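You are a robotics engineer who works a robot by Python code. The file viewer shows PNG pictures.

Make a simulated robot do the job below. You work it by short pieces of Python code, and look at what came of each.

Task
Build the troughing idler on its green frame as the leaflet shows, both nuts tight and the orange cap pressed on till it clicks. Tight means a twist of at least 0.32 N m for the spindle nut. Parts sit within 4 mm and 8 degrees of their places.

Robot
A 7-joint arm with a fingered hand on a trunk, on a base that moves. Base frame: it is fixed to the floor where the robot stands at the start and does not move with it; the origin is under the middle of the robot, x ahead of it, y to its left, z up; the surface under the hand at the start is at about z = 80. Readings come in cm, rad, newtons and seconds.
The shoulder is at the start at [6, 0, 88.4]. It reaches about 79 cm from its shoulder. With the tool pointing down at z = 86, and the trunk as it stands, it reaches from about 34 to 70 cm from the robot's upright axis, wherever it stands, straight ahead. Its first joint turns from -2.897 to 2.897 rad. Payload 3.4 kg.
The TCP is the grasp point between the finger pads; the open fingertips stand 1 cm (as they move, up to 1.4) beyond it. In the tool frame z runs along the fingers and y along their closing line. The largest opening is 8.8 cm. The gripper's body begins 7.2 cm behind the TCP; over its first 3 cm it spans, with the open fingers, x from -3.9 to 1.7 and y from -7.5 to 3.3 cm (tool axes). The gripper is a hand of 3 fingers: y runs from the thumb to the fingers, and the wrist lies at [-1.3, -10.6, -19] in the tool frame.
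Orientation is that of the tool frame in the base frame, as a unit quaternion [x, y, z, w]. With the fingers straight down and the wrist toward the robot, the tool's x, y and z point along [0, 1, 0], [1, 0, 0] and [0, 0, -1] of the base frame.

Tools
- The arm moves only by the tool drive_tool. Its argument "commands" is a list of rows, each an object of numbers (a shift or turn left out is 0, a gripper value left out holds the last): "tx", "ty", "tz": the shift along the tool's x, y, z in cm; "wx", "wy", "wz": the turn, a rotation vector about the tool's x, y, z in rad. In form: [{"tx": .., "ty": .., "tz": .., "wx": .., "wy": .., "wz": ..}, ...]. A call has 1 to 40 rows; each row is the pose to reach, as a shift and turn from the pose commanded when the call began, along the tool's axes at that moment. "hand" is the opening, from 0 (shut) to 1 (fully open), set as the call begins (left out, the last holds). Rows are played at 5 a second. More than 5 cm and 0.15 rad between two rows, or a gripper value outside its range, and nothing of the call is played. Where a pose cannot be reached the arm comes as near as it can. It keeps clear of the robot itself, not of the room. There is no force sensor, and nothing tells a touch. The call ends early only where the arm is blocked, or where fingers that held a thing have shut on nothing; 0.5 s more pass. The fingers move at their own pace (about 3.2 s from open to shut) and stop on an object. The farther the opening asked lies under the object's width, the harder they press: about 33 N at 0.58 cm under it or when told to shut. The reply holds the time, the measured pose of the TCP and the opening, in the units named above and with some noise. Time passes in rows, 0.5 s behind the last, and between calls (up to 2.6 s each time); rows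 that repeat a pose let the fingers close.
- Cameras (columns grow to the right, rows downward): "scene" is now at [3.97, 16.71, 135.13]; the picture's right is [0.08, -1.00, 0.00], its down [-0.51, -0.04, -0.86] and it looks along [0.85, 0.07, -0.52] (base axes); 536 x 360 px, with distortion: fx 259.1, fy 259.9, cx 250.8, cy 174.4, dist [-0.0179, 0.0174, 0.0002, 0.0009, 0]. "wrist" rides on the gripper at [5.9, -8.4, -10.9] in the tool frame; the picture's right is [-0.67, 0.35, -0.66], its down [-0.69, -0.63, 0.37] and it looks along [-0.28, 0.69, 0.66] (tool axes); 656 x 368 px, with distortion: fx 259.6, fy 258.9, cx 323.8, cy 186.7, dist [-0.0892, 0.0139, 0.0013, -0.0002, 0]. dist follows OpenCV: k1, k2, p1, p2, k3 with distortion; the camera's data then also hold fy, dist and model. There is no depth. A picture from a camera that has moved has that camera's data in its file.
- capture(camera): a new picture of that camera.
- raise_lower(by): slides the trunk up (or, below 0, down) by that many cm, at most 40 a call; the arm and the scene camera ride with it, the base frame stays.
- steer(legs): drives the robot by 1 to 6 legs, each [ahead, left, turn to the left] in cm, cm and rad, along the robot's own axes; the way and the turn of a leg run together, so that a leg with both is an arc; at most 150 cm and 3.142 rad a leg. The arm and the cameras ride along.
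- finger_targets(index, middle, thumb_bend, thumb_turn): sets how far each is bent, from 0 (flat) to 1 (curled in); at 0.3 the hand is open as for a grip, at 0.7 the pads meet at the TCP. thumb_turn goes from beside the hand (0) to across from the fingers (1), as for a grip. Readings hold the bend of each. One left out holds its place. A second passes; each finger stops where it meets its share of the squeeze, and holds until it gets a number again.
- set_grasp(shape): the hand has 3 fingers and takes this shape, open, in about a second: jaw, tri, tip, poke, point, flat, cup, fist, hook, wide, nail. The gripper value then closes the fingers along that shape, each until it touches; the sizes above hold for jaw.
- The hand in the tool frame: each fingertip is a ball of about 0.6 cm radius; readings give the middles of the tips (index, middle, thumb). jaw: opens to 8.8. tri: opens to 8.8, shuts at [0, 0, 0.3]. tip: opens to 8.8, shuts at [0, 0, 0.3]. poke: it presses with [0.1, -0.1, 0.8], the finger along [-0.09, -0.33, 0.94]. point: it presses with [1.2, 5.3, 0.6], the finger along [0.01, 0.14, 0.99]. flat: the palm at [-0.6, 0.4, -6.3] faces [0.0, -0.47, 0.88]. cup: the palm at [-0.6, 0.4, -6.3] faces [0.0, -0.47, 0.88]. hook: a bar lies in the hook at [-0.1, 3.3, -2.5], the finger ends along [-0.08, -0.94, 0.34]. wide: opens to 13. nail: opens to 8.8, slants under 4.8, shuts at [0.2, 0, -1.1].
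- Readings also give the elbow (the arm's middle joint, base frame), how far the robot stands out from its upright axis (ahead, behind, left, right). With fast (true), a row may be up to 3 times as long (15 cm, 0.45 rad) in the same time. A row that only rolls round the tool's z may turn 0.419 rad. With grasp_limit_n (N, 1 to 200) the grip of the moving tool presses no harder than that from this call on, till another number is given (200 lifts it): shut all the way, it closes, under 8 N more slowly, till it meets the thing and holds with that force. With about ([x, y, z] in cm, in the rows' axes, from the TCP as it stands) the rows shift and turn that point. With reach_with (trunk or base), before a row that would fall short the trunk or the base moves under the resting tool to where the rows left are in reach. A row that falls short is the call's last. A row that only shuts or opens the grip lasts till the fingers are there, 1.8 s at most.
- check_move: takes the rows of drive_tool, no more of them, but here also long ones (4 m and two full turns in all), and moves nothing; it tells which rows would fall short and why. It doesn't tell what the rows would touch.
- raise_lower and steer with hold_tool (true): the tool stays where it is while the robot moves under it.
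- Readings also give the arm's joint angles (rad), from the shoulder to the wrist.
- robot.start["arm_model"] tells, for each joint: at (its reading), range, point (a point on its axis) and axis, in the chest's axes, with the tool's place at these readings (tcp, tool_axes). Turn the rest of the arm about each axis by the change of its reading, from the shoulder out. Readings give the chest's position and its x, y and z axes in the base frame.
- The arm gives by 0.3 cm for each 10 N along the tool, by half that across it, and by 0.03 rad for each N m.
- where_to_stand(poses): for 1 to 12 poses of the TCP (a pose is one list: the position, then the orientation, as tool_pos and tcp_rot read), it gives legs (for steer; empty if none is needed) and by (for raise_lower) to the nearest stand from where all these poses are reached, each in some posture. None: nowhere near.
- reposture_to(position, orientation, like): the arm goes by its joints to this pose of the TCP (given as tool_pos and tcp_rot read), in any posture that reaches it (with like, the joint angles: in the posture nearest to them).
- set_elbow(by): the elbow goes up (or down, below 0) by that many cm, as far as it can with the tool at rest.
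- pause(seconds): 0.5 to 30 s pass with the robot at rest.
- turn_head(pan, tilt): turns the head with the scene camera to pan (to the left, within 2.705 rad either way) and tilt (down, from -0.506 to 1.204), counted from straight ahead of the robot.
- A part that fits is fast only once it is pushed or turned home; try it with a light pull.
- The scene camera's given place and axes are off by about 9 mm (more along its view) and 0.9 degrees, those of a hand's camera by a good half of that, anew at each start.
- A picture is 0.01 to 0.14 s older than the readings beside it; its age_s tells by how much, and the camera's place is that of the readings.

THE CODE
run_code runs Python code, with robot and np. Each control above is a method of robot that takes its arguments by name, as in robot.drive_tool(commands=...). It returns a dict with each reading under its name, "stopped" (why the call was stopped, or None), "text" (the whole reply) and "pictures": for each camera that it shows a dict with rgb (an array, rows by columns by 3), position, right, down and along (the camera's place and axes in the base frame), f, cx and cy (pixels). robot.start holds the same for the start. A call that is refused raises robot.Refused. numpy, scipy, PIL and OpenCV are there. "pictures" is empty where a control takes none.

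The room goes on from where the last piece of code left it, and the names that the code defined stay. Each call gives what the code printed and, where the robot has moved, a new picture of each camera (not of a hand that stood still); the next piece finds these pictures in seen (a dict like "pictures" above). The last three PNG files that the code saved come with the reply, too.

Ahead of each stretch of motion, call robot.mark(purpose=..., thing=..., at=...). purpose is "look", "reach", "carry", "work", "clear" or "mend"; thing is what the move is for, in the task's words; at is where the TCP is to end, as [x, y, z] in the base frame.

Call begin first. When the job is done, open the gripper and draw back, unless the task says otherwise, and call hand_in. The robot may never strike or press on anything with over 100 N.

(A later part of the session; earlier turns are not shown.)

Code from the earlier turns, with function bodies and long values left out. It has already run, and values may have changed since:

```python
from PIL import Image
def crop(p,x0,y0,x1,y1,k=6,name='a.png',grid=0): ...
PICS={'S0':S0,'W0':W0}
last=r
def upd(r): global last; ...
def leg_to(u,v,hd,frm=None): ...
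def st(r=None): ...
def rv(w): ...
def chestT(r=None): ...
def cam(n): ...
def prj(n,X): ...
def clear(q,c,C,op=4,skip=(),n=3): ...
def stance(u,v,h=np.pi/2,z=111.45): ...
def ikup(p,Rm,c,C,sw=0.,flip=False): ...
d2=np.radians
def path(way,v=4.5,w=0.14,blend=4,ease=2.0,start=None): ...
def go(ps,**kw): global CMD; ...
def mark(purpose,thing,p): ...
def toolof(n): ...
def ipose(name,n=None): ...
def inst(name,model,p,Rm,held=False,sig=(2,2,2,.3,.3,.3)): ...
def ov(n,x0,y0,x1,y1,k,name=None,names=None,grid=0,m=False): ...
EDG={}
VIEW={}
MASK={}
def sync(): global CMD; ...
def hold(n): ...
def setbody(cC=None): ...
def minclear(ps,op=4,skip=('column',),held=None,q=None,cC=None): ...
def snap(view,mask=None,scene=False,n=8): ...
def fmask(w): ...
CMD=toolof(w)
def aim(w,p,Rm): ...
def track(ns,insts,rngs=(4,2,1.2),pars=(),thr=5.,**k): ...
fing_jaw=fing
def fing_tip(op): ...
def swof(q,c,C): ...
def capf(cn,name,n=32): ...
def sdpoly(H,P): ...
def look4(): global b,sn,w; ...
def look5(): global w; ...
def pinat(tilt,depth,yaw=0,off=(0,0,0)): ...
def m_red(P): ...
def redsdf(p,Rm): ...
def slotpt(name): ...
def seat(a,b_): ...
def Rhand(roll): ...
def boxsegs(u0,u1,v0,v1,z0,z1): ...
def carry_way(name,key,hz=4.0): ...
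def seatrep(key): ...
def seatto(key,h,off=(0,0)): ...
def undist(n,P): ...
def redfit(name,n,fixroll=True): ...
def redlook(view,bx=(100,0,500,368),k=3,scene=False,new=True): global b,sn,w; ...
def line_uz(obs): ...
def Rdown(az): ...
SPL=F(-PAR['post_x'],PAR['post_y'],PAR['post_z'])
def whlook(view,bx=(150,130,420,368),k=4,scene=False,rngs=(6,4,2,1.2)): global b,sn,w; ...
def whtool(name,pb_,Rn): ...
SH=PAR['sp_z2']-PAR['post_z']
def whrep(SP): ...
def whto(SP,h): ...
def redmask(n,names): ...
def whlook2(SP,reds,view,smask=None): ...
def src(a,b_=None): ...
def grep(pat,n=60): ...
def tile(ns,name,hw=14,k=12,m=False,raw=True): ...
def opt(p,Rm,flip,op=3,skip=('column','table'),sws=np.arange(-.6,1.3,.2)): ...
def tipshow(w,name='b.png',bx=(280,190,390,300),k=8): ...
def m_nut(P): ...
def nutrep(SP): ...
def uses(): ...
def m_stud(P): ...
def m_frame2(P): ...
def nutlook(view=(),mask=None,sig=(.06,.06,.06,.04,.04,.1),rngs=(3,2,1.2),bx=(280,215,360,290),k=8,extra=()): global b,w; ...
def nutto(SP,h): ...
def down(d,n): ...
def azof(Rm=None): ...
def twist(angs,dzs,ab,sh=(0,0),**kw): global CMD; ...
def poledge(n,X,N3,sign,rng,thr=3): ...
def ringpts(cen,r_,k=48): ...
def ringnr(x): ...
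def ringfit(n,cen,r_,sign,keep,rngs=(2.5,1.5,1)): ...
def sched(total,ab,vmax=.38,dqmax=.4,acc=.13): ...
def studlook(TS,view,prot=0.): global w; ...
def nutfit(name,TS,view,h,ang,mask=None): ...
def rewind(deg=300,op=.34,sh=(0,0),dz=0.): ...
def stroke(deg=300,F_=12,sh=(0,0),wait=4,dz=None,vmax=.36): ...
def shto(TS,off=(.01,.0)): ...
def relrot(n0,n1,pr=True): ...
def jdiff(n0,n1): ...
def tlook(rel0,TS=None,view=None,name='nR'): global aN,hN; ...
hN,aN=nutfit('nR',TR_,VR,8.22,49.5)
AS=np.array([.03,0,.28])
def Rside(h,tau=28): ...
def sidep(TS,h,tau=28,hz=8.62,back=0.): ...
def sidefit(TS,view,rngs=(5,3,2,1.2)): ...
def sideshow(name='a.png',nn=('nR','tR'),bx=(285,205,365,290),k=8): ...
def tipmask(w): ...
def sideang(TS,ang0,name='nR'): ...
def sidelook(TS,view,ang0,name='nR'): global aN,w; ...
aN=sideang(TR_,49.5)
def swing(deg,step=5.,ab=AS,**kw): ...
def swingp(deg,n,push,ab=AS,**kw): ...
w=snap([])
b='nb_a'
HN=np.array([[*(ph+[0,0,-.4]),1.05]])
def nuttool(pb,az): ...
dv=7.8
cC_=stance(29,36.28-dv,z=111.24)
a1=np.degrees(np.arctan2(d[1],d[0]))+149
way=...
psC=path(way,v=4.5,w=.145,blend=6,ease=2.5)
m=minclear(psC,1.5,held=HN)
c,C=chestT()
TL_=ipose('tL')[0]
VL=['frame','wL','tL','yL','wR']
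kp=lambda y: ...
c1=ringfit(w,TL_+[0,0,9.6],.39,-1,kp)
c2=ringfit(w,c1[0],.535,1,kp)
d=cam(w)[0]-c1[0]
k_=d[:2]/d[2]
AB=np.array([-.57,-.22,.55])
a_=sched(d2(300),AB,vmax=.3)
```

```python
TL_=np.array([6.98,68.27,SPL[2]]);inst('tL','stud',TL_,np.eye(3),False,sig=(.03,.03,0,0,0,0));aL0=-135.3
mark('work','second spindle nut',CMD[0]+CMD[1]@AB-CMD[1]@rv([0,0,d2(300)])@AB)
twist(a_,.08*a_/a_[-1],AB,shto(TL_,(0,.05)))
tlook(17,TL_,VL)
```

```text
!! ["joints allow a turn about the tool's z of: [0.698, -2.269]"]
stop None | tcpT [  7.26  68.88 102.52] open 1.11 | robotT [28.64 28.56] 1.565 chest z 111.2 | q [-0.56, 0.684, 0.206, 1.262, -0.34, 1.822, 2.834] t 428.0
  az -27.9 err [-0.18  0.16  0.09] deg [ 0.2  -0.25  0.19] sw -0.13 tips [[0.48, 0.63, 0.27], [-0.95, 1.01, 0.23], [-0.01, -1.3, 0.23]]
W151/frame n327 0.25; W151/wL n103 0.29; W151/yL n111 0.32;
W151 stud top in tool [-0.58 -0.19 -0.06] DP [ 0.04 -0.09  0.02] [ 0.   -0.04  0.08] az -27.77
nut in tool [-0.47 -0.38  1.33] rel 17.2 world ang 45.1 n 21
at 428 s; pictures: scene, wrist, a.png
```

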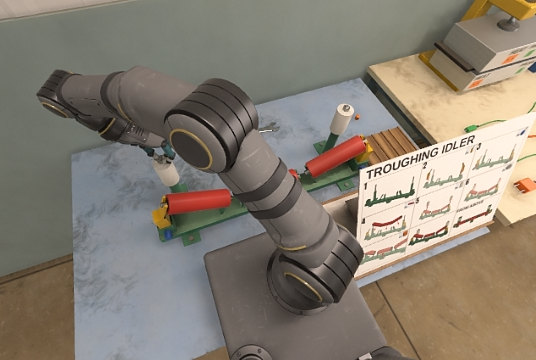

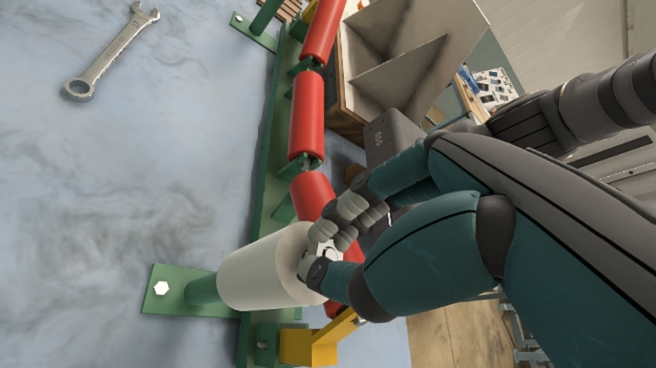

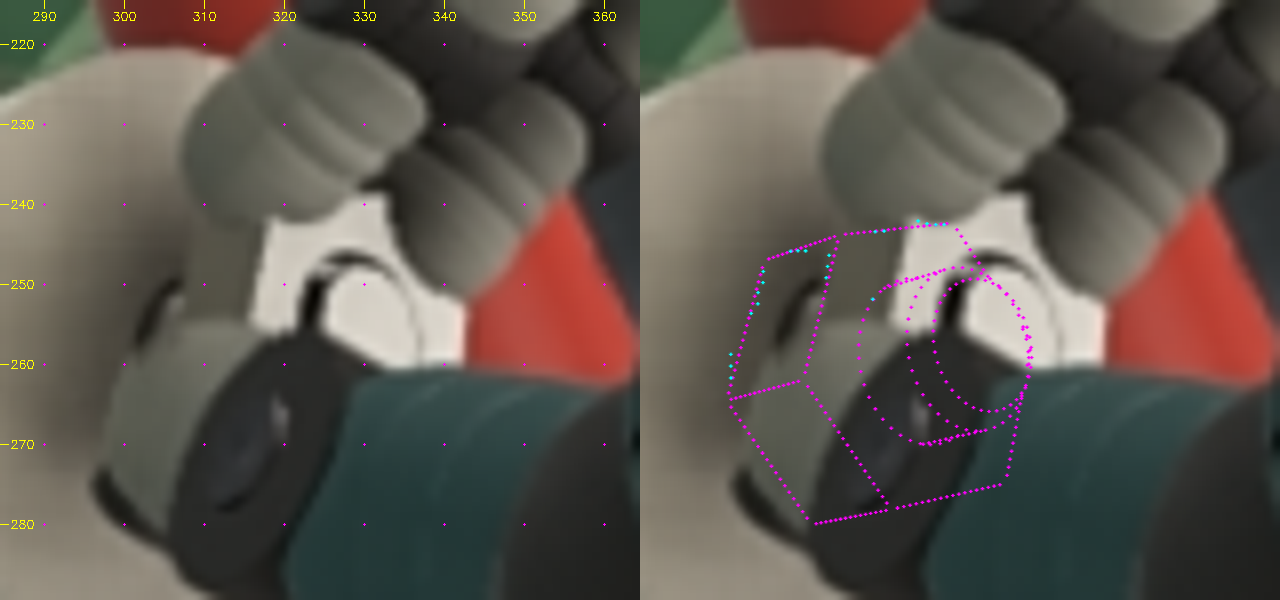

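```python
AB=np.array([-.3,0,.55])
def rewL(h,dz=0.):
    global hN,aN
    rewind(sh=shto(TL_,(0,.08)),dz=dz);assert last['stopped'] is None
    studlook(TL_,VL);hN,aN=nutfit('nL',TL_,VL,h,azof()+90-17);pt,Rt=toolof(w);return (azof(Rt)+90-aN)%60,Rt.T@(TL_+[0,0,9.6]-pt)
rel,e_=rewL(8.68);Image.open('a.png').save('b.png')
assert 8<rel<26 and abs(e_[0]+.3)<.2 and abs(e_[1])<.2
stroke(dz=.12,F_=10)
rel,e_=rewL(8.56)
```

```text
rows 19 end q [-0.35  0.72  0.21  1.21  0.16  1.8  -2.65] e 0.00 (6.5, 'rL', 'tip') sw -0.14
!! ["joints allow a turn about the tool's z of: [2.443, -0.873]"]
stop None | tcpT [  7.23  68.55 102.48] open 2.96 | robotT [28.64 28.55] 1.565 chest z 111.2 | q [-0.333, 0.724, 0.237, 1.201, 0.154, 1.799, -2.637] t 433.8
  az -87.9 err [-0.05  0.19  0.05] deg [-0.23  0.08  0.14] sw -0.16 tips [[0.47, 2.05, 0.35], [-0.9, 2.03, 0.26], [0.01, -2.13, 0.26]]
W152/frame n188 0.19; W152/wL n90 0.09;
W152 stud top in tool [-0.34  0.04 -0.02] DP [ 0.08 -0.1  -0.09] [-0.03 -0.07  0.01] az -87.80
nL n 77 pos [-0.    0.01  8.71] ang 46.5 rel. hand 15.7
rows 20 end q [-0.56  0.69  0.22  1.25 -0.34  1.83  2.84] e 0.00 (6.4, 'rL', 'tip') sw -0.14
!! ["joints allow a turn about the tool's z of: [0.698, -2.269]"]
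stop None | tcpT [  7.18  68.74 102.4 ] open 0.98 | robotT [28.64 28.55] 1.565 chest z 111.34 | q [-0.576, 0.688, 0.185, 1.26, -0.323, 1.817, 2.836] t 440.1
  az -27.9 err [0.06 0.13 0.08] deg [ 0.09 -0.02 -0.17] sw -0.12 tips [[0.55, 0.88, 0.24], [-0.9, 1.12, 0.28], [-0.01, -1.18, 0.15]]
rows 19 end q [-0.35  0.72  0.22  1.21  0.16  1.79 -2.64] e 0.00 (6.3, 'rL', 'tip') sw -0.15
!! ["joints allow a turn about the tool's z of: [2.443, -0.873]"]
stop None | tcpT [  7.17  68.52 102.41] open 2.99 | robotT [28.64 28.55] 1.565 chest z 111.34 | q [-0.34, 0.724, 0.229, 1.204, 0.157, 1.791, -2.637] t 446.0
  az -87.9 err [-0.11  0.16  0.1 ] deg [-0.02  0.17 -0.08] sw -0.16 tips [[0.51, 2.11, 0.3], [-0.81, 1.96, 0.43], [0.03, -2.26, 0.23]]
W153/frame n195 0.23; W153/wL n93 0.15;
W153 stud top in tool [-0.25  0.09 -0.17] DP [ 0.06 -0.08  0.01] [ 0.04 -0.06 -0.07] az -87.98
nL n 69 pos [-0.01  0.01  8.57] ang 48.9 rel. hand 13.1
at 446 s; pictures: scene, wrist, b.png, a.png
```

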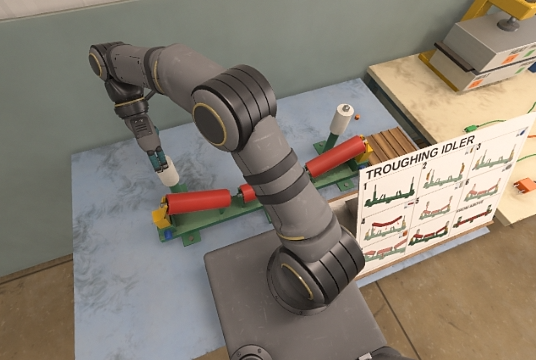

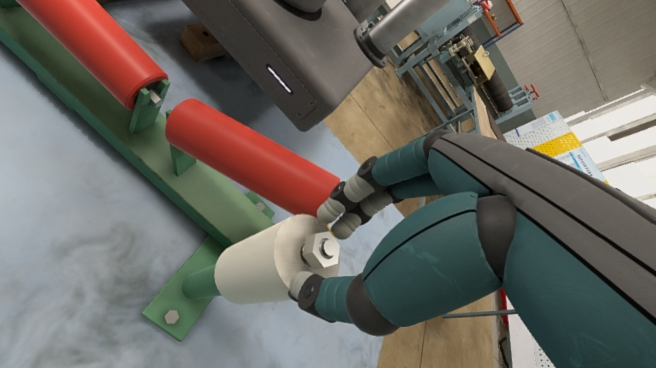

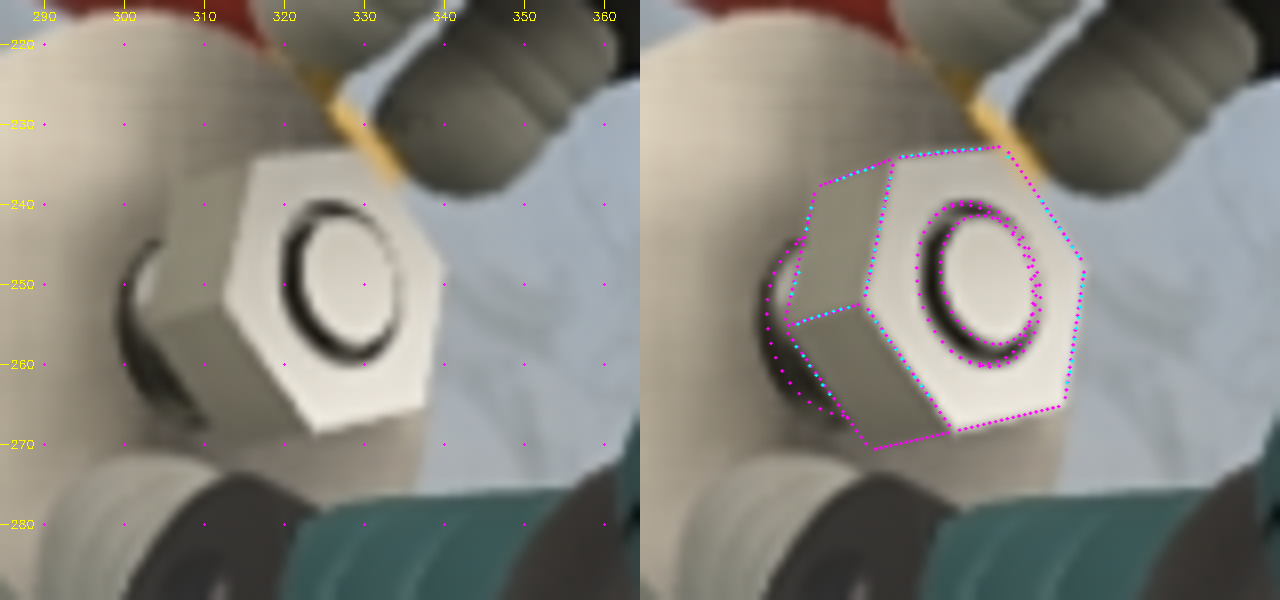

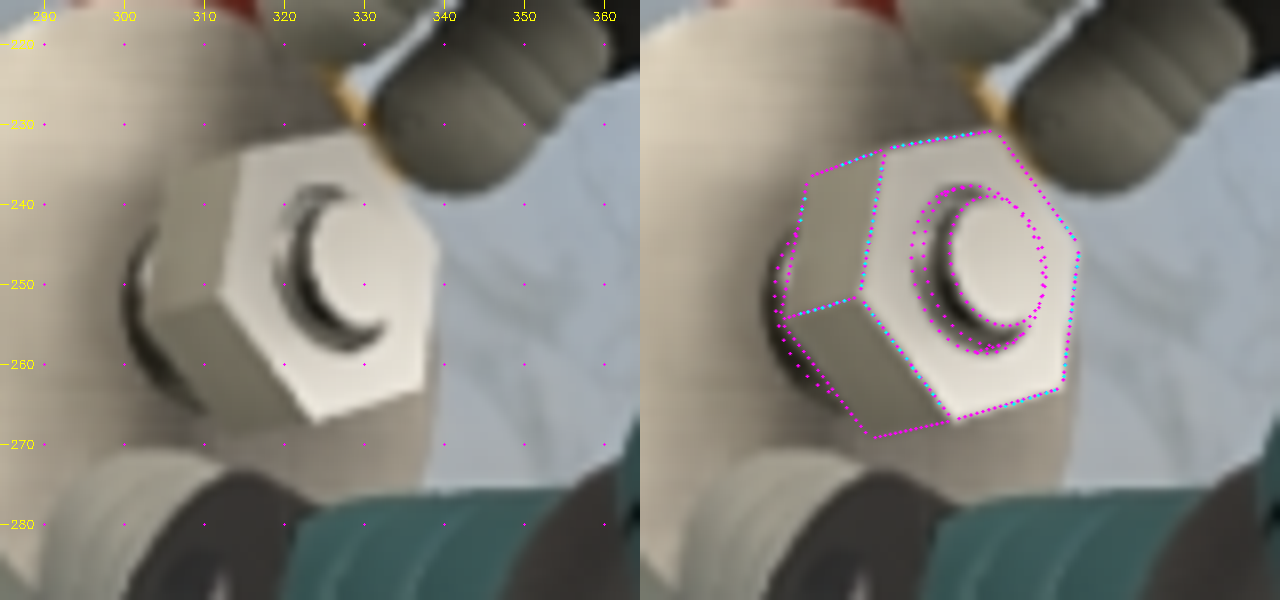

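```python
def rewL(h,dz=0.):
    global hN,aN
    rewind(sh=shto(TL_,(0.01,.03)),dz=dz);assert last['stopped'] is None
    studlook(TL_,VL);hN,aN=nutfit('nL',TL_,VL,h,azof()+90-15);pt,Rt=toolof(w);return (azof(Rt)+90-aN)%60,Rt.T@(TL_+[0,0,9.6]-pt)
stroke(dz=.12,F_=10,sh=(0,-.04))
rel,e_=rewL(8.44);Image.open('a.png').save('b.png')
assert 5<rel<26 and abs(e_[0]+.3)<.2 and abs(e_[1])<.2
stroke(dz=.11,F_=10)
rel,e_=rewL(8.32)
```

```text
rows 20 end q [-0.57  0.69  0.2   1.26 -0.33  1.82  2.84] e 0.00 (6.3, 'rL', 'tip') sw -0.13
!! ["joints allow a turn about the tool's z of: [0.698, -2.269]"]
stop None | tcpT [  6.92  68.64 102.3 ] open 1.3 | robotT [28.64 28.55] 1.565 chest z 111.18 | q [-0.579, 0.686, 0.185, 1.262, -0.325, 1.815, 2.836] t 452.4
  az -27.9 err [-0.2   0.07  0.1 ] deg [ 0.27 -0.16  0.05] sw -0.12 tips [[0.57, 0.96, 0.16], [-0.97, 1.17, 0.33], [-0.01, -1.2, 0.23]]
rows 19 end q [-0.35  0.72  0.22  1.21  0.16  1.79 -2.64] e 0.00 (6.2, 'rL', 'tip') sw -0.15
!! ["joints allow a turn about the tool's z of: [2.443, -0.873]"]
stop None | tcpT [  7.12  68.47 102.21] open 2.99 | robotT [28.64 28.55] 1.565 chest z 111.18 | q [-0.337, 0.724, 0.232, 1.211, 0.157, 1.787, -2.639] t 458.2
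  az -87.9 err [-0.17  0.16  0.02] deg [-0.06  0.27  0.03] sw -0.16 tips [[0.48, 2.04, 0.31], [-1.03, 2.09, 0.31], [-0.02, -2.13, 0.24]]
W154/frame n184 0.21; W154/wL n88 0.12;
W154 stud top in tool [-0.27  0.01 -0.46] DP [-0.03 -0.05 -0.15] [ 0.04  0.01 -0.04] az -87.95
nL n 68 pos [-0.    0.01  8.46] ang 47.6 rel. hand 14.4
rows 20 end q [-0.57  0.69  0.2   1.26 -0.33  1.82  2.84] e 0.00 (6.2, 'rL', 'tip') sw -0.13
!! ["joints allow a turn about the tool's z of: [0.698, -2.269]"]
stop None | tcpT [  7.17  68.63 102.18] open 0.83 | robotT [28.64 28.56] 1.565 chest z 111.23 | q [-0.583, 0.691, 0.175, 1.26, -0.318, 1.813, 2.834] t 464.6
  az -27.9 err [0.04 0.06 0.1 ] deg [ 0.11 -0.18 -0.17] sw -0.11 tips [[0.46, 0.96, 0.29], [-1.01, 1.04, 0.41], [0.14, -1.21, 0.31]]
rows 19 end q [-0.35  0.72  0.22  1.21  0.16  1.78 -2.64] e 0.00 (6.1, 'rL', 'tip') sw -0.15
!! ["joints allow a turn about the tool's z of: [2.443, -0.873]"]
stop None | tcpT [  7.21  68.5  102.22] open 2.91 | robotT [28.64 28.55] 1.565 chest z 111.23 | q [-0.339, 0.723, 0.229, 1.215, 0.159, 1.787, -2.639] t 470.4
  az -87.9 err [-0.08  0.19  0.14] deg [-0.34  0.04  0.03] sw -0.15 tips [[0.42, 2.11, 0.42], [-0.93, 2.1, 0.35], [-0.07, -2.2, 0.34]]
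W155/frame n190 0.26; W155/wL n91 0.15;
W155 stud top in tool [-0.32 -0.05 -0.4 ] DP [-0.07 -0.13  0.07] [ 0.07 -0.02 -0.07] az -88.01
nL n 63 pos [0.   0.   8.35] ang 43.2 rel. hand 18.8
at 470 s; pictures: scene, wrist, b.png, a.png
```

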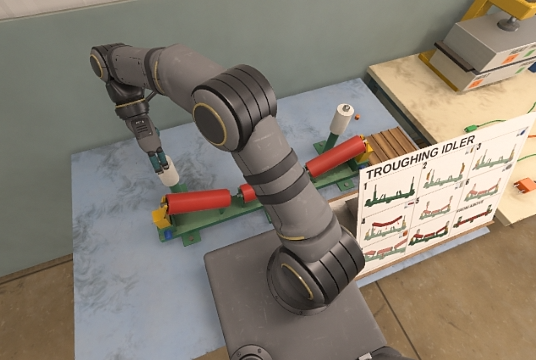

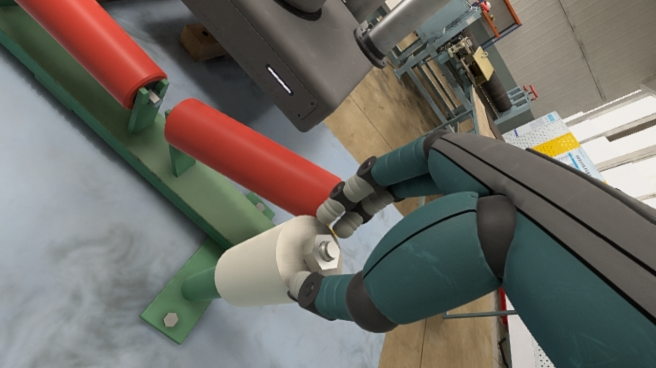

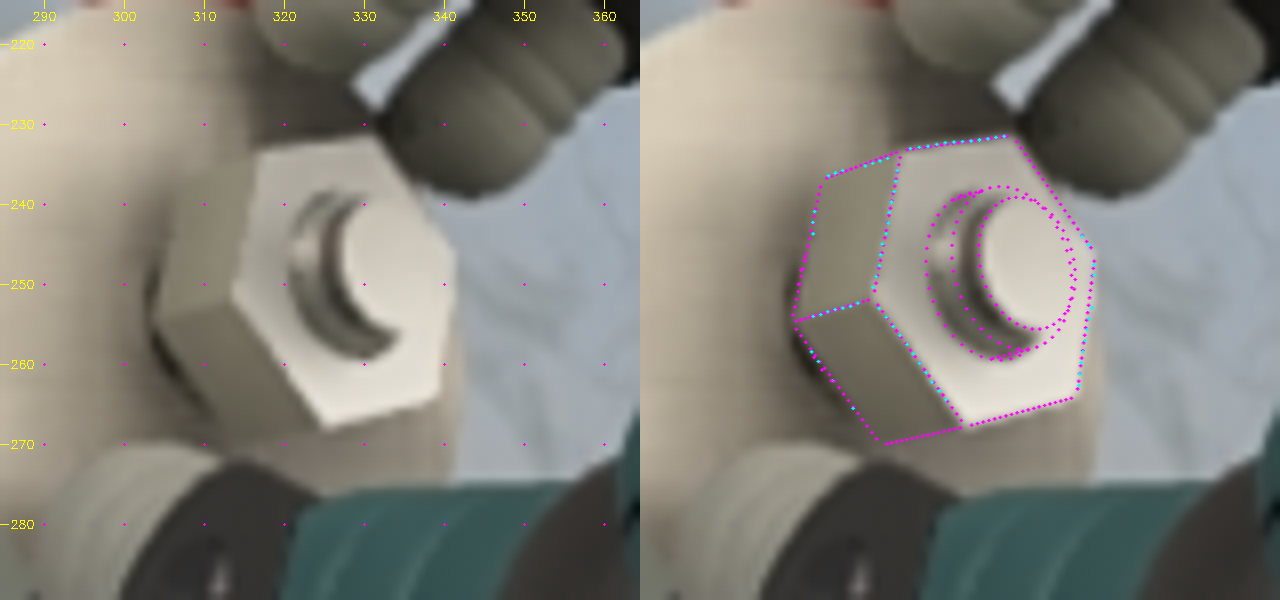

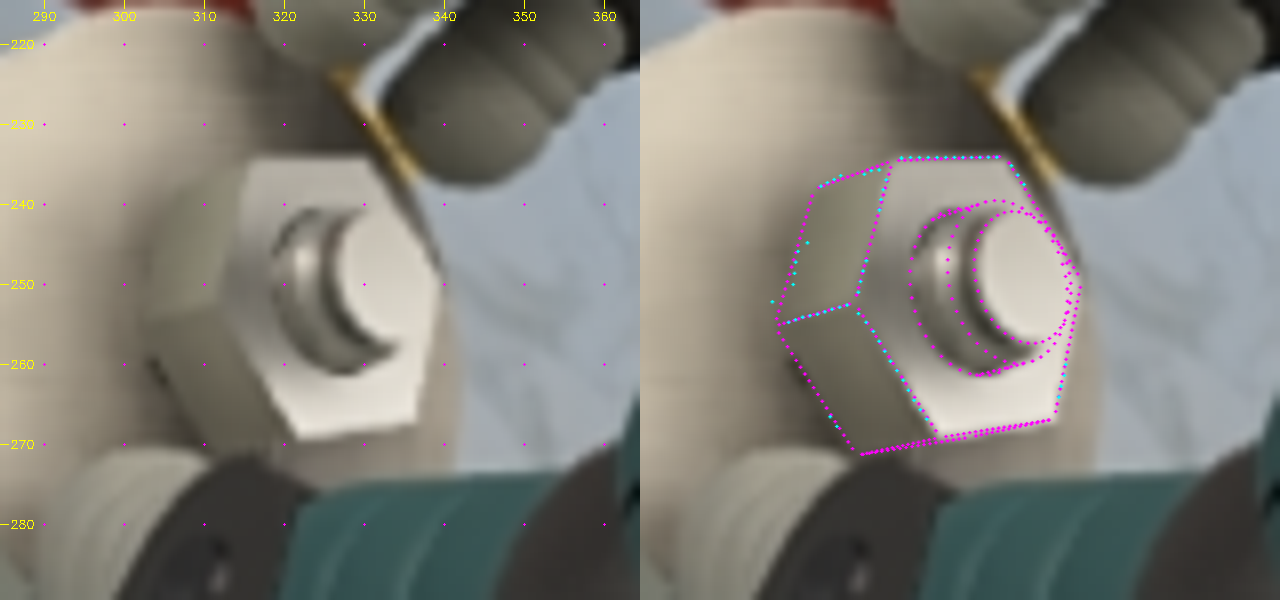

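```python
stroke(228,dz=.08,F_=10)
tlook(8,TL_,VL)
```

```text
rows 17 end q [-0.56  0.3   0.32  1.87 -0.8   1.2   2.06] e 0.00 (6.1, 'rL', 'tip') sw -0.10
!! ["joints allow a turn about the tool's z of: [1.92, -1.047]"]
stop None | tcpT [  6.63  68.74 102.07] open 0.83 | robotT [28.64 28.56] 1.565 chest z 111.22 | q [-0.546, 0.293, 0.332, 1.873, -0.805, 1.19, 2.058] t 476.4
  az 44.1 err [-0.16  0.23  0.06] deg [0.11 0.55 0.01] sw -0.10 tips [[0.44, 0.72, 0.33], [-0.86, 1.09, 0.36], [-0.09, -1.27, 0.19]]
W156/frame n66 0.13; W156/wL n104 0.15;
W156 stud top in tool [-0.45 -0.04 -0.49] DP [-0.09  0.01 -0.08] [-0.05 -0.12  0.05] az 44.13
nut in tool [-0.39 -0.08  0.89] rel 3.6 world ang 10.5 n 35
at 476 s; pictures: scene, wrist, a.png
```

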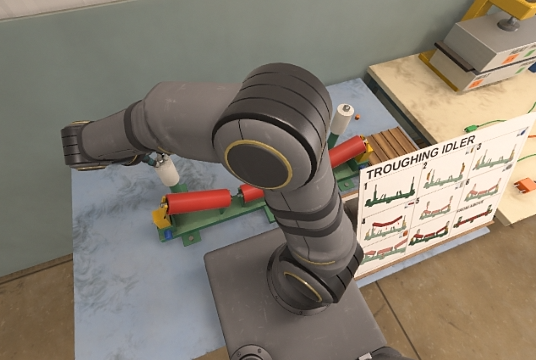

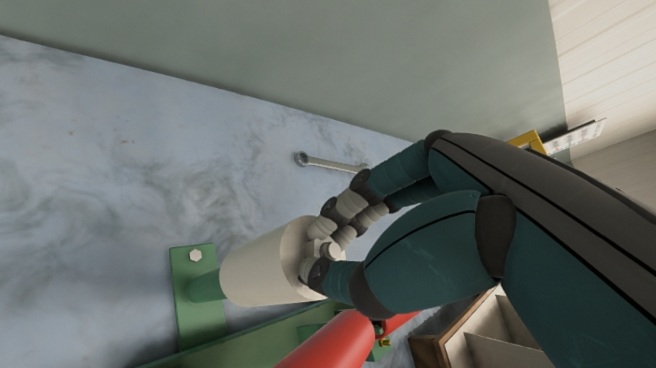

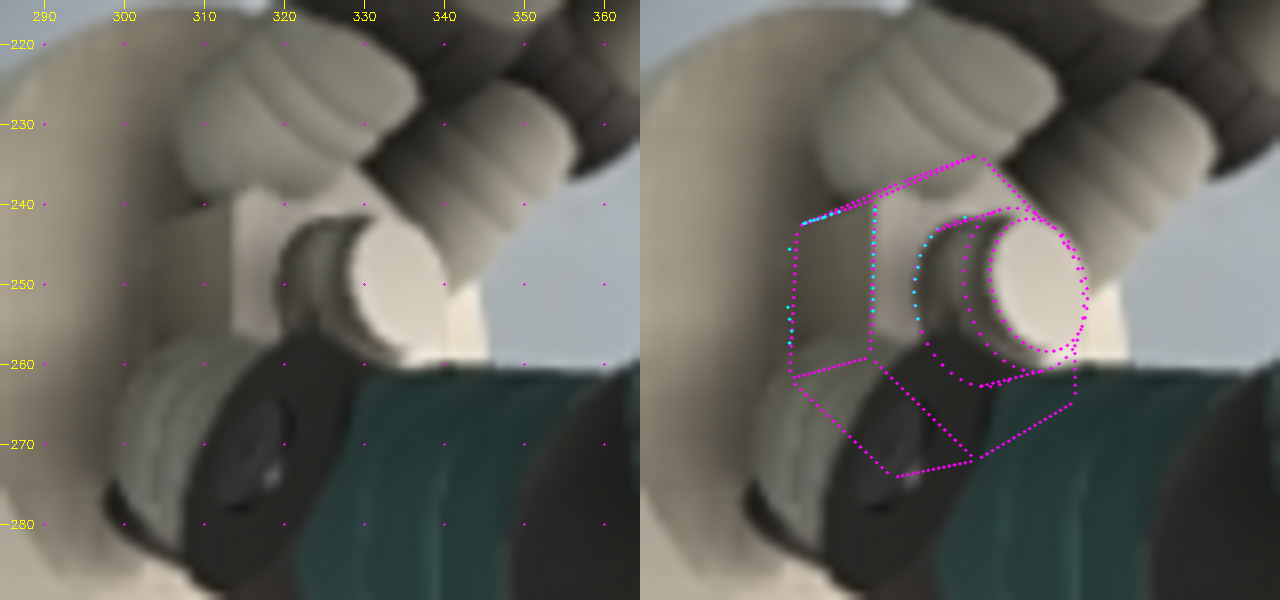

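```python
fing=fing_tip
for h in(70,65,50,30,20,5,-10,-28,-35):
    q,L=ikup(*sidep(TL_,h),c,C,0,False);print(h,q,round(L,1),clear(q,c,C,1.5,('column','wR','wL','spR','spL'),2))
for h0 in(62,4):
    way=[(CMD[0]+[0,0,2.6],CMD[1]),(TL_+[0,0,13]-2*np.array([np.cos(d2(h0)),np.sin(d2(h0)),0]),Rside((h0-46)/2,55)),sidep(TL_,h0,back=4.5)]
    psA=path(way,v=2.5,w=.145,blend=2,ease=2);m=minclear(psA[2:],3);print(h0,len(psA),m,swof(m['q'],c,C)[0])
    m=minclear([sidep(TL_,h0,back=b_) for b_ in (3,1.5,0)]+[sidep(TL_,h_) for h_ in range(h0-5,h0-41,-5)],2.5,('column','wL','spL'),q=m['q']);print('   ',m,swof(m['q'],c,C)[0])
fing=fing_jaw
```

```text
70 [-0.87  0.04  0.    2.58 -2.42  0.76  1.53] 22.8 [(5.1, 'rL', 'hand6'), (5.5, 'yL', 'fing')]
65 [-0.93  0.08 -0.    2.54 -2.25  0.8   1.45] 24.0 [(4.9, 'rL', 'hand6'), (5.6, 'yL', 'fing')]
50 [-1.04  0.2   0.    2.37 -1.82  0.96  1.28] 28.2 [(4.8, 'rL', 'cam'), (4.9, 'yL', 'cam')]
30 [-1.08  0.38  0.    2.09 -1.44  1.18  1.16] 34.8 [(5.1, 'yL', 'fing'), (5.2, 'rL', 'fing')]
20 [-1.08  0.48  0.    1.94 -1.3   1.3   1.12] 38.2 [(5.3, 'rL', 'fing'), (5.3, 'yL', 'fing')]
5 [-1.04  0.62  0.    1.69 -1.13  1.48  1.09] 43.1 [(5.6, 'yL', 'fing'), (5.7, 'rL', 'fing')]
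-10 [-0.99  0.77  0.    1.44 -0.99  1.67  1.07] 47.6 [(6.0, 'yL', 'fing'), (6.1, 'rL', 'tip')]
-28 [-0.91  0.96  0.    1.1  -0.86  1.92  1.07] 52.3 [(6.1, 'rL', 'tip'), (6.4, 'yL', 'tip')]
-35 [-0.88  1.04  0.    0.96 -0.82  2.02  1.08] 53.8 [(6.2, 'rL', 'tip'), (6.4, 'yL', 'tip')]
62 17 {'arm': (1.8, 'spL', 'tip', 0), 'held': (99,), 'e': np.float64(0.0), 'dq': np.float64(0.24), 'q': array([-0.65,  0.01,  0.47,  2.52, -1.91,  0.88,  1.25])} -0.005859959574587347
    {'arm': (4.8, 'rL', 'cam', 4), 'held': (99,), 'e': np.float64(0.0), 'dq': np.float64(0.14), 'q': array([-0.71,  0.49,  0.42,  1.97, -1.45,  1.42,  1.16])} -0.1947443001931176
4 12 {'arm': (1.9, 'spL', 'tip', 0), 'held': (99,), 'e': np.float64(0.01), 'dq': np.float64(0.26), 'q': array([-0.83,  0.73,  0.36,  1.49, -1.26,  1.72,  1.05])} -0.2384410855061744
    {'arm': (5.3, 'yL', 'fing', 2), 'held': (99,), 'e': np.float64(0.0), 'dq': np.float64(0.25), 'q': array([-0.93,  1.04, -0.1 ,  0.96, -0.75,  2.01,  1.06])} 0.08815442852874947
at 476 s; pictures: none, as the robot has not moved
```

```python
h0=62
way=[(CMD[0]+[0,0,2.6],CMD[1]),(TL_+[0,0,13]-2*np.array([np.cos(d2(h0)),np.sin(d2(h0)),0]),Rside((h0-46)/2,55)),sidep(TL_,h0,back=4.5)]
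psA=hold(2)+path(way,v=2.5,w=.145,blend=2,ease=2)
mark('reach','second spindle nut',sidep(TL_,h0)[0])
go(psA,hand=.4);assert last['stopped'] is None
upd(robot.set_grasp(shape='tip'));fing=fing_tip;st();print(swof(np.array(last['joint angles']),c,C))
w=snap(VL);capf('wrist',w,24);sidefit(TL_,VL);aN=sideang(TL_,10.5,'nL')
x,y=prj(w,TL_+[0,0,8.7]).round().astype(int)
Image.fromarray(np.hstack([crop(PICS[w],x-22,y-25,x+22,y+25,15,None,5),ov(w,x-22,y-25,x+22,y+25,15,names=['nL','tL','w_'+w])])).save('a.png')
```

```text
!! ["joints allow a turn about the tool's z of: [1.92, -0.524]"]
stop None | tcpT [  4.9   64.5  103.91] open 3.61 | robotT [28.64 28.55] 1.565 chest z 111.27 | q [-0.658, 0.014, 0.461, 2.513, -1.913, 0.883, 1.255] t 481.7
  err [-0.11 -0.05  0.08] deg [ 0.15  0.21 -0.08] elbow [ 25.76  36.53 137.48] tips [[0.42, 2.34, 0.22], [-0.97, 2.37, 0.28], [-0.02, -2.4, 0.27]]
stop None | tcpT [  4.9   64.51 103.89] open 8.4 | robotT [28.64 28.55] 1.565 chest z 111.27 | q [-0.658, 0.014, 0.461, 2.513, -1.913, 0.883, 1.255] t 482.6
(np.float64(-0.007487217439060704), array([ 25.45,  36.3 , 137.27]))
W157/frame n42 0.27; W157/yL n305 0.30; W157/w_W157 n89 0.18;
w_W157 [ 7.03 68.28 92.99] rot [-0.02 -0.02  0.  ] sd [0.01 0.03 0.01 0.14 0.1 ]
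W157 nut middle in tool [-0.01 -0.02  4.84] DP [-0.08 -0.03 -0.05] [-0.03  0.    0.16] h 62.02
nL n 38 pos [0.01 0.01 8.22] ang 9.3
at 483 s; pictures: scene, wrist, a.png
```

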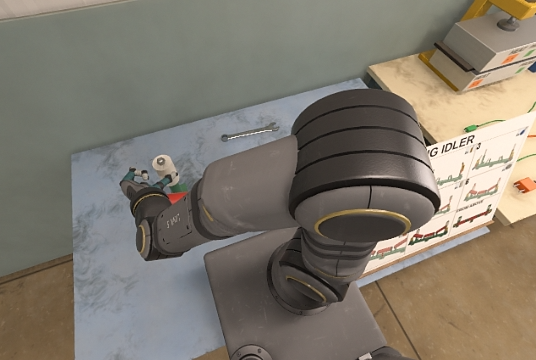

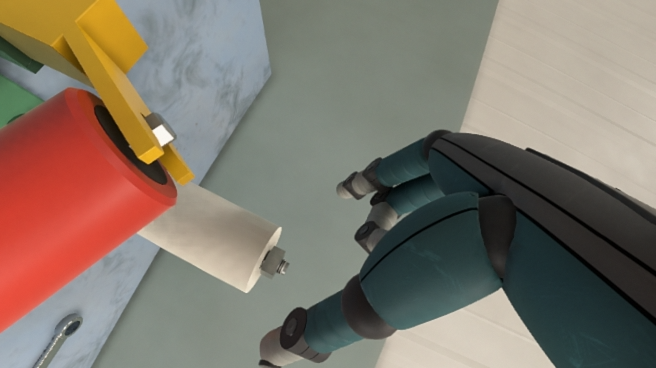

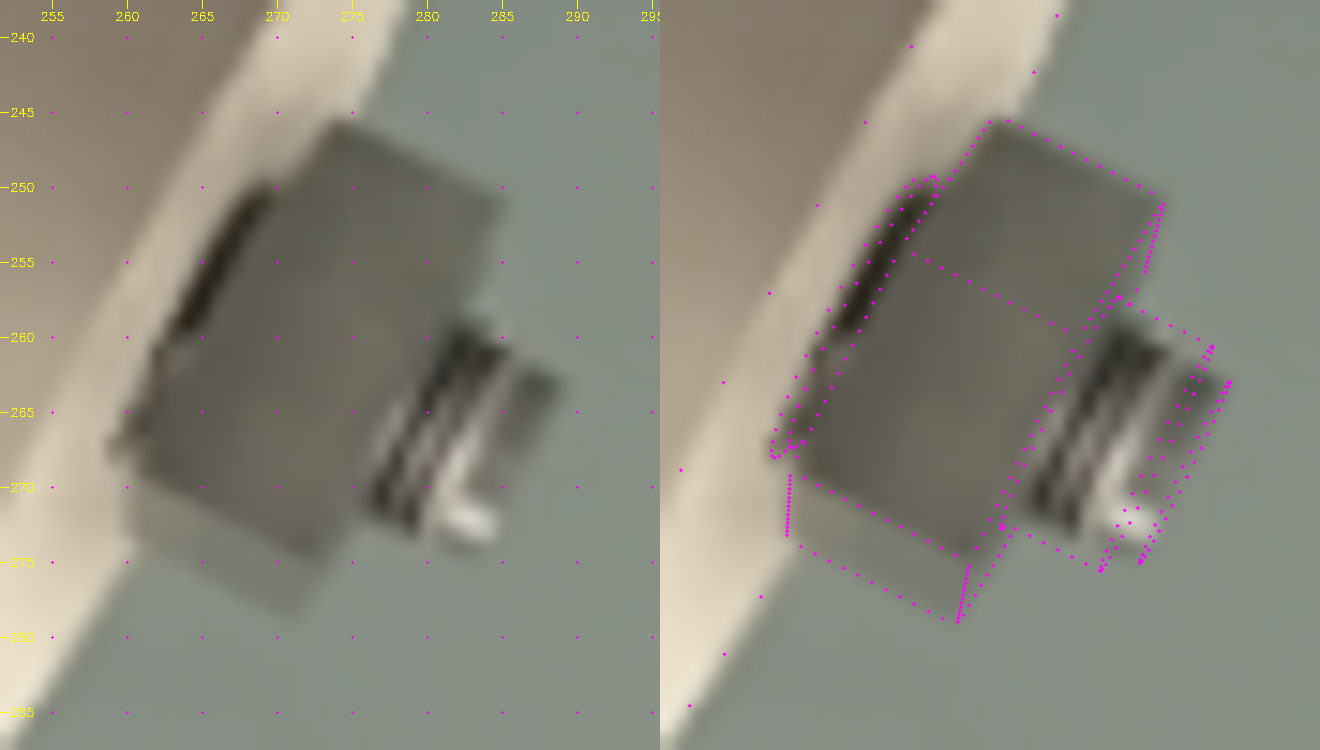

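```python
w157=w
ps=path([aim(w,*sidep(TL_,h0,hz=8.66))],v=.7,ease=2.5);m=minclear(ps,4,('column','wL','spL'));print(m);assert m['arm'][0]>2 and m['e']<.05
go(ps,hand=.3)
sidelook(TL_,VL,10,'nL');w158=w
```

```text
{'arm': (4.9, 'rL', 'hand6', 8), 'held': (99,), 'e': np.float64(0.0), 'dq': np.float64(0.03), 'q': array([-0.58,  0.11,  0.38,  2.51, -2.15,  0.86,  1.37])}
!! ["joints allow a turn about the tool's z of: [1.92, -0.349]"]
stop None | tcpT [  6.99  68.13 101.75] open 2.69 | robotT [28.64 28.55] 1.565 chest z 111.27 | q [-0.574, 0.105, 0.38, 2.508, -2.14, 0.857, 1.365] t 484.9
  err [ 0.08  0.   -0.01] deg [-0.05 -0.16 -0.23] elbow [ 24.24  38.77 136.89] tips [[0.13, 1.86, 0.26], [-0.75, -0.29, -3.99], [0.0, -1.9, 0.33]]
W158/yL n193 0.30; W158/w_W158 n76 0.12;
w_W158 [ 6.99 68.28 92.95] rot [-0.03  0.06  0.  ] sd [0.01 0.02 0.02 0.16 0.11]
W158 nut middle in tool [ 0.16 -0.    0.35] DP [-0.01 -0.05 -0.05] [0.13 0.02 0.31] h 62.16
nL n 99 pos [-0.03 -0.09  8.27] ang 10.2
tips h [ 8.68 11.45  8.78]
at 485 s; pictures: scene, wrist, a.png
```

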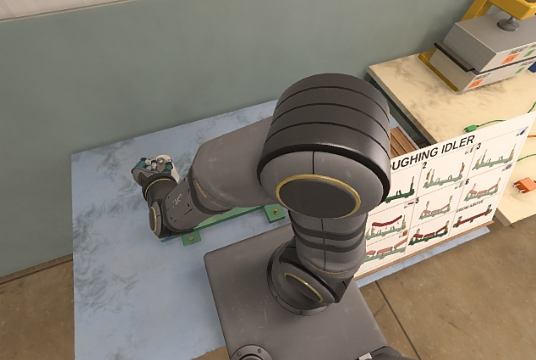

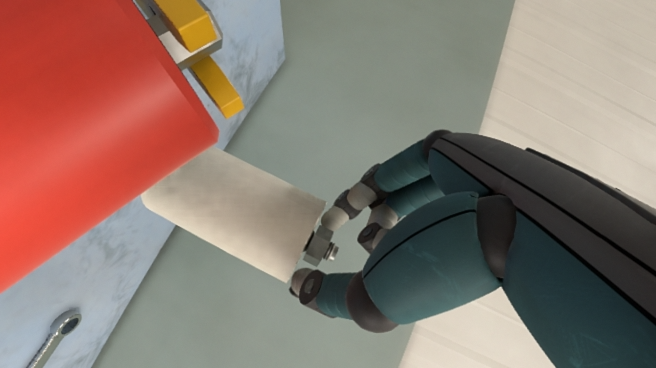

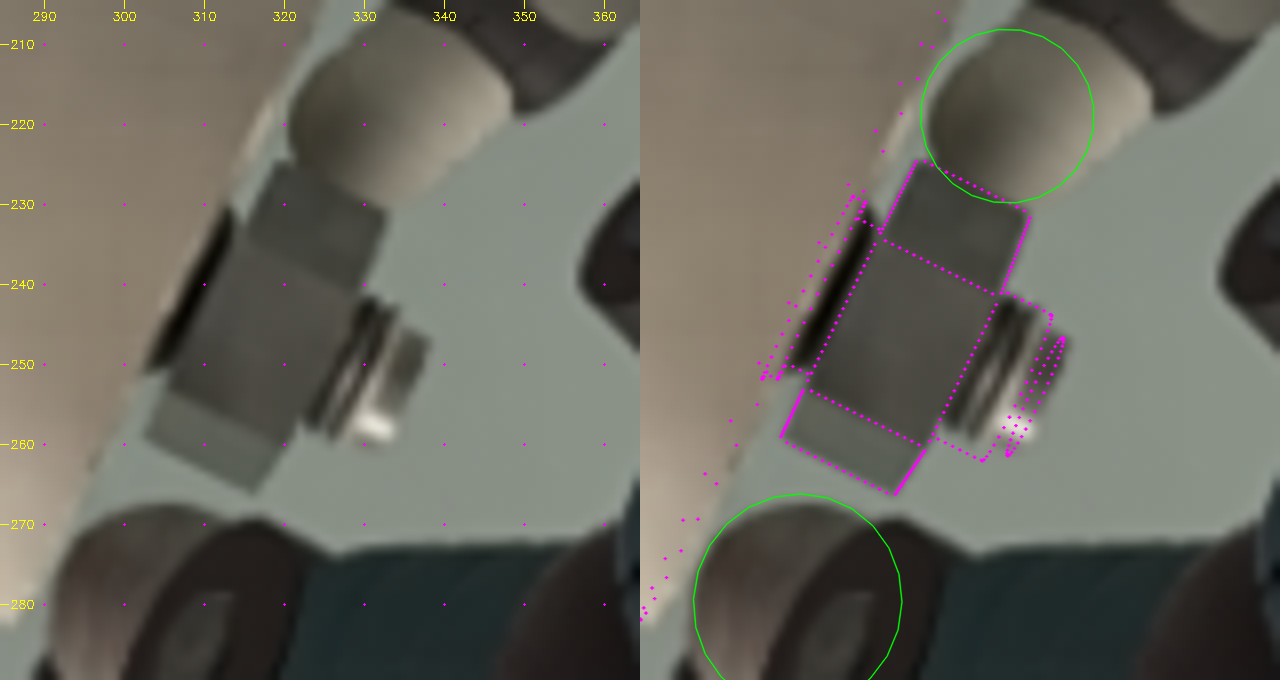

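```python
def swingq(angs,pushes,ab=AS,**kw):
    p0,R0=CMD;pv=p0+R0@ab;ps=[]
    for a,pu in zip(angs,pushes): R1=rv([0,0,-d2(a)])@R0;ps.append((pv-R1@(ab-[0,0,pu]),R1))
    go(ps,**kw);print('   cmd h %.2f'%(azof()-90),last['bend'])
mark('work','second spindle nut',sidep(TL_,h0-30)[0])
go(hold(5),hand=0,grasp_limit_n=200);t_=np.array(last['fingertips']);assert abs(t_[0,0])<.3 and abs(t_[2,0])<.3 and t_[2,1]<-.8
swingq([5,11,17,23,29],[0,.1,.25,.4,.5])
sidelook(TL_,VL,-3,'nL');w159=w
```

```text
!! ["joints allow a turn about the tool's z of: [1.92, -0.349]"]
stop None | tcpT [  6.97  68.18 101.71] open 1.06 | robotT [28.64 28.55] 1.565 chest z 111.27 | q [-0.572, 0.106, 0.38, 2.506, -2.147, 0.857, 1.37] t 487.0
  err [ 0.06  0.05 -0.05] deg [ 0.03 -0.05 -0.02] elbow [ 24.24  38.77 136.89] tips [[0.05, 1.07, 0.21], [-0.71, -0.35, -4.84], [0.03, -1.09, 0.16]]
!! ["joints allow a turn about the tool's z of: [2.793, -2.793]"]
stop None | tcpT [  6.75  68.33 101.68] open 1.13 | robotT [28.63 28.55] 1.565 chest z 111.33 | q [-0.682, 0.379, 0.419, 2.149, -1.592, 1.253, 1.18] t 488.6
  err [-0.45 -0.11  0.15] deg [0.12 0.13 0.52] elbow [ 19.93  43.55 134.45] tips [[0.05, 1.15, 0.12], [-0.77, -0.18, -4.92], [-0.22, -1.34, 0.14]]
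   cmd h 32.98 [0.67, 1.0, 0.65, 1.0]
W159/frame n27 0.13; W159/yL n73 0.17; W159/w_W159 n100 0.17;
w_W159 [ 7.04 68.28 92.98] rot [-0.06  0.11  0.  ] sd [0.01 0.02 0.01 0.14 0.1 ]
W159 nut middle in tool [ 0.   -0.11  0.11] DP [ 0.03 -0.03 -0.13] [-0.04  0.15  0.07] h 33.75
nL n 81 pos [ 0.01 -0.05  8.17] ang -3.6
tips h [ 8.58 11.68  8.81]
at 489 s; pictures: scene, wrist, a.png
```

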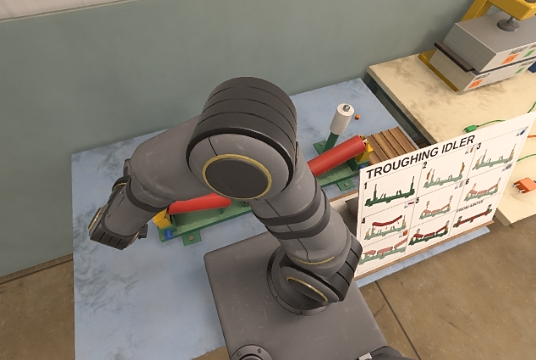

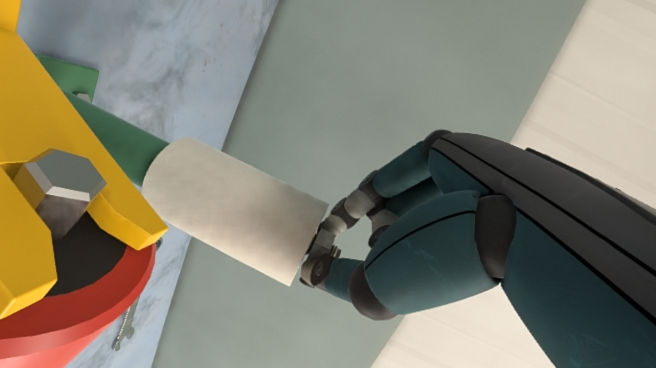

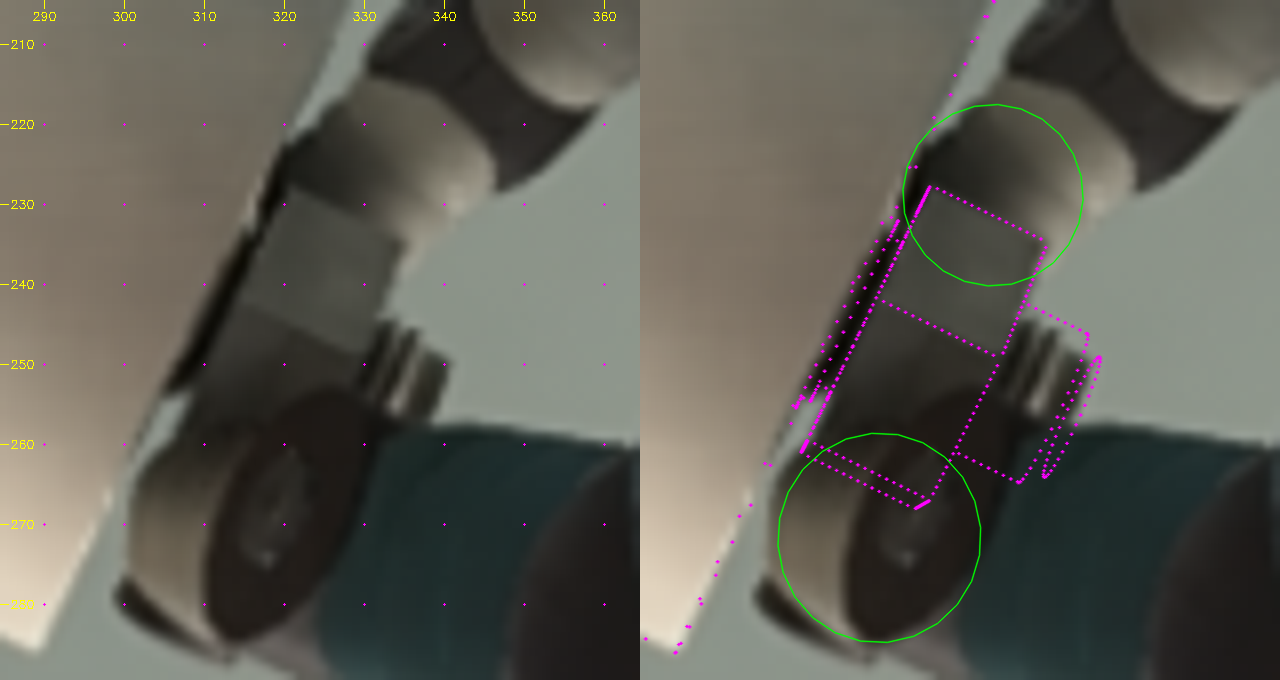

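```python
swingq([0,0,-6,-13,-20],[-.4,-.5,-.5,-.5,-.5],hand=.29)
sidelook(TL_,VL,aN,'nL');w160=w;Image.open('a.png').save('b.png')
go(hold(5),hand=0,grasp_limit_n=200);t_=np.array(last['fingertips']);assert abs(t_[0,0])<.3 and abs(t_[2,0])<.3 and t_[2,1]<-.8
swingq([5,10.5,16,21],[.2,.45,.5,.5])
sidelook(TL_,VL,aN-1,'nL');w161=w
```

```text
!! ["joints allow a turn about the tool's z of: [3.665, -3.84]"]
stop None | tcpT [  6.94  68.06 101.86] open 2.65 | robotT [28.64 28.55] 1.565 chest z 111.21 | q [-0.618, 0.176, 0.407, 2.414, -1.911, 0.974, 1.272] t 490.3
  err [-0.05  0.03  0.1 ] deg [-0.33 -0.04 -0.06] elbow [ 23.21  40.14 136.48] tips [[-0.07, 1.9, 0.28], [-0.68, -0.26, -3.96], [-0.01, -2.03, 0.12]]
   cmd h 52.98 [0.57, 0.93, 0.57, 1.0]
W160/yL n201 0.21; W160/w_W160 n79 0.16;
w_W160 [ 6.99 68.28 92.97] rot [-0.03 -0.    0.  ] sd [0.01 0.02 0.02 0.16 0.1 ]
W160 nut middle in tool [0.12 0.13 0.34] DP [ 0.09 -0.03 -0.  ] [ 0.05 -0.15  0.23] h 53.33
nL n 96 pos [-0.03 -0.05  8.23] ang -2.8
tips h [ 8.81 11.35  8.85]
!! ["joints allow a turn about the tool's z of: [3.665, -3.84]"]
stop None | tcpT [  6.97  68.09 101.86] open 1.15 | robotT [28.64 28.55] 1.565 chest z 111.21 | q [-0.618, 0.176, 0.405, 2.416, -1.913, 0.972, 1.276] t 492.4
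  err [-0.02  0.06  0.1 ] deg [-0.13  0.18  0.12] elbow [ 23.21  40.14 136.48] tips [[0.0, 1.33, 0.36], [-0.75, -0.34, -4.75], [-0.05, -1.01, 0.18]]
!! ["joints allow a turn about the tool's z of: [2.618, -2.618]"]
stop None | tcpT [  6.75  68.37 101.66] open 1.27 | robotT [28.63 28.55] 1.565 chest z 111.32 | q [-0.686, 0.38, 0.417, 2.145, -1.581, 1.262, 1.183] t 493.7
  err [-0.56  0.04  0.13] deg [0.16 0.08 0.84] elbow [ 19.69  43.5  134.41] tips [[0.14, 1.12, 0.22], [-0.75, -0.23, -4.98], [-0.2, -1.18, 0.13]]
   cmd h 31.98 [0.67, 1.0, 0.65, 1.0]
W161/frame n31 0.17; W161/yL n65 0.15; W161/w_W161 n99 0.21;
w_W161 [ 7.03 68.29 92.97] rot [-0.06  0.09  0.  ] sd [0.01 0.02 0.01 0.14 0.11]
W161 nut middle in tool [ 0.03 -0.02  0.13] DP [-0.05 -0.07  0.05] [-0.09  0.06  0.11] h 33.06
nL n 78 pos [ 0.02 -0.05  8.19] ang -4.4
tips h [ 8.48 11.72  8.82]
at 494 s; pictures: scene, wrist, b.png, a.png
```

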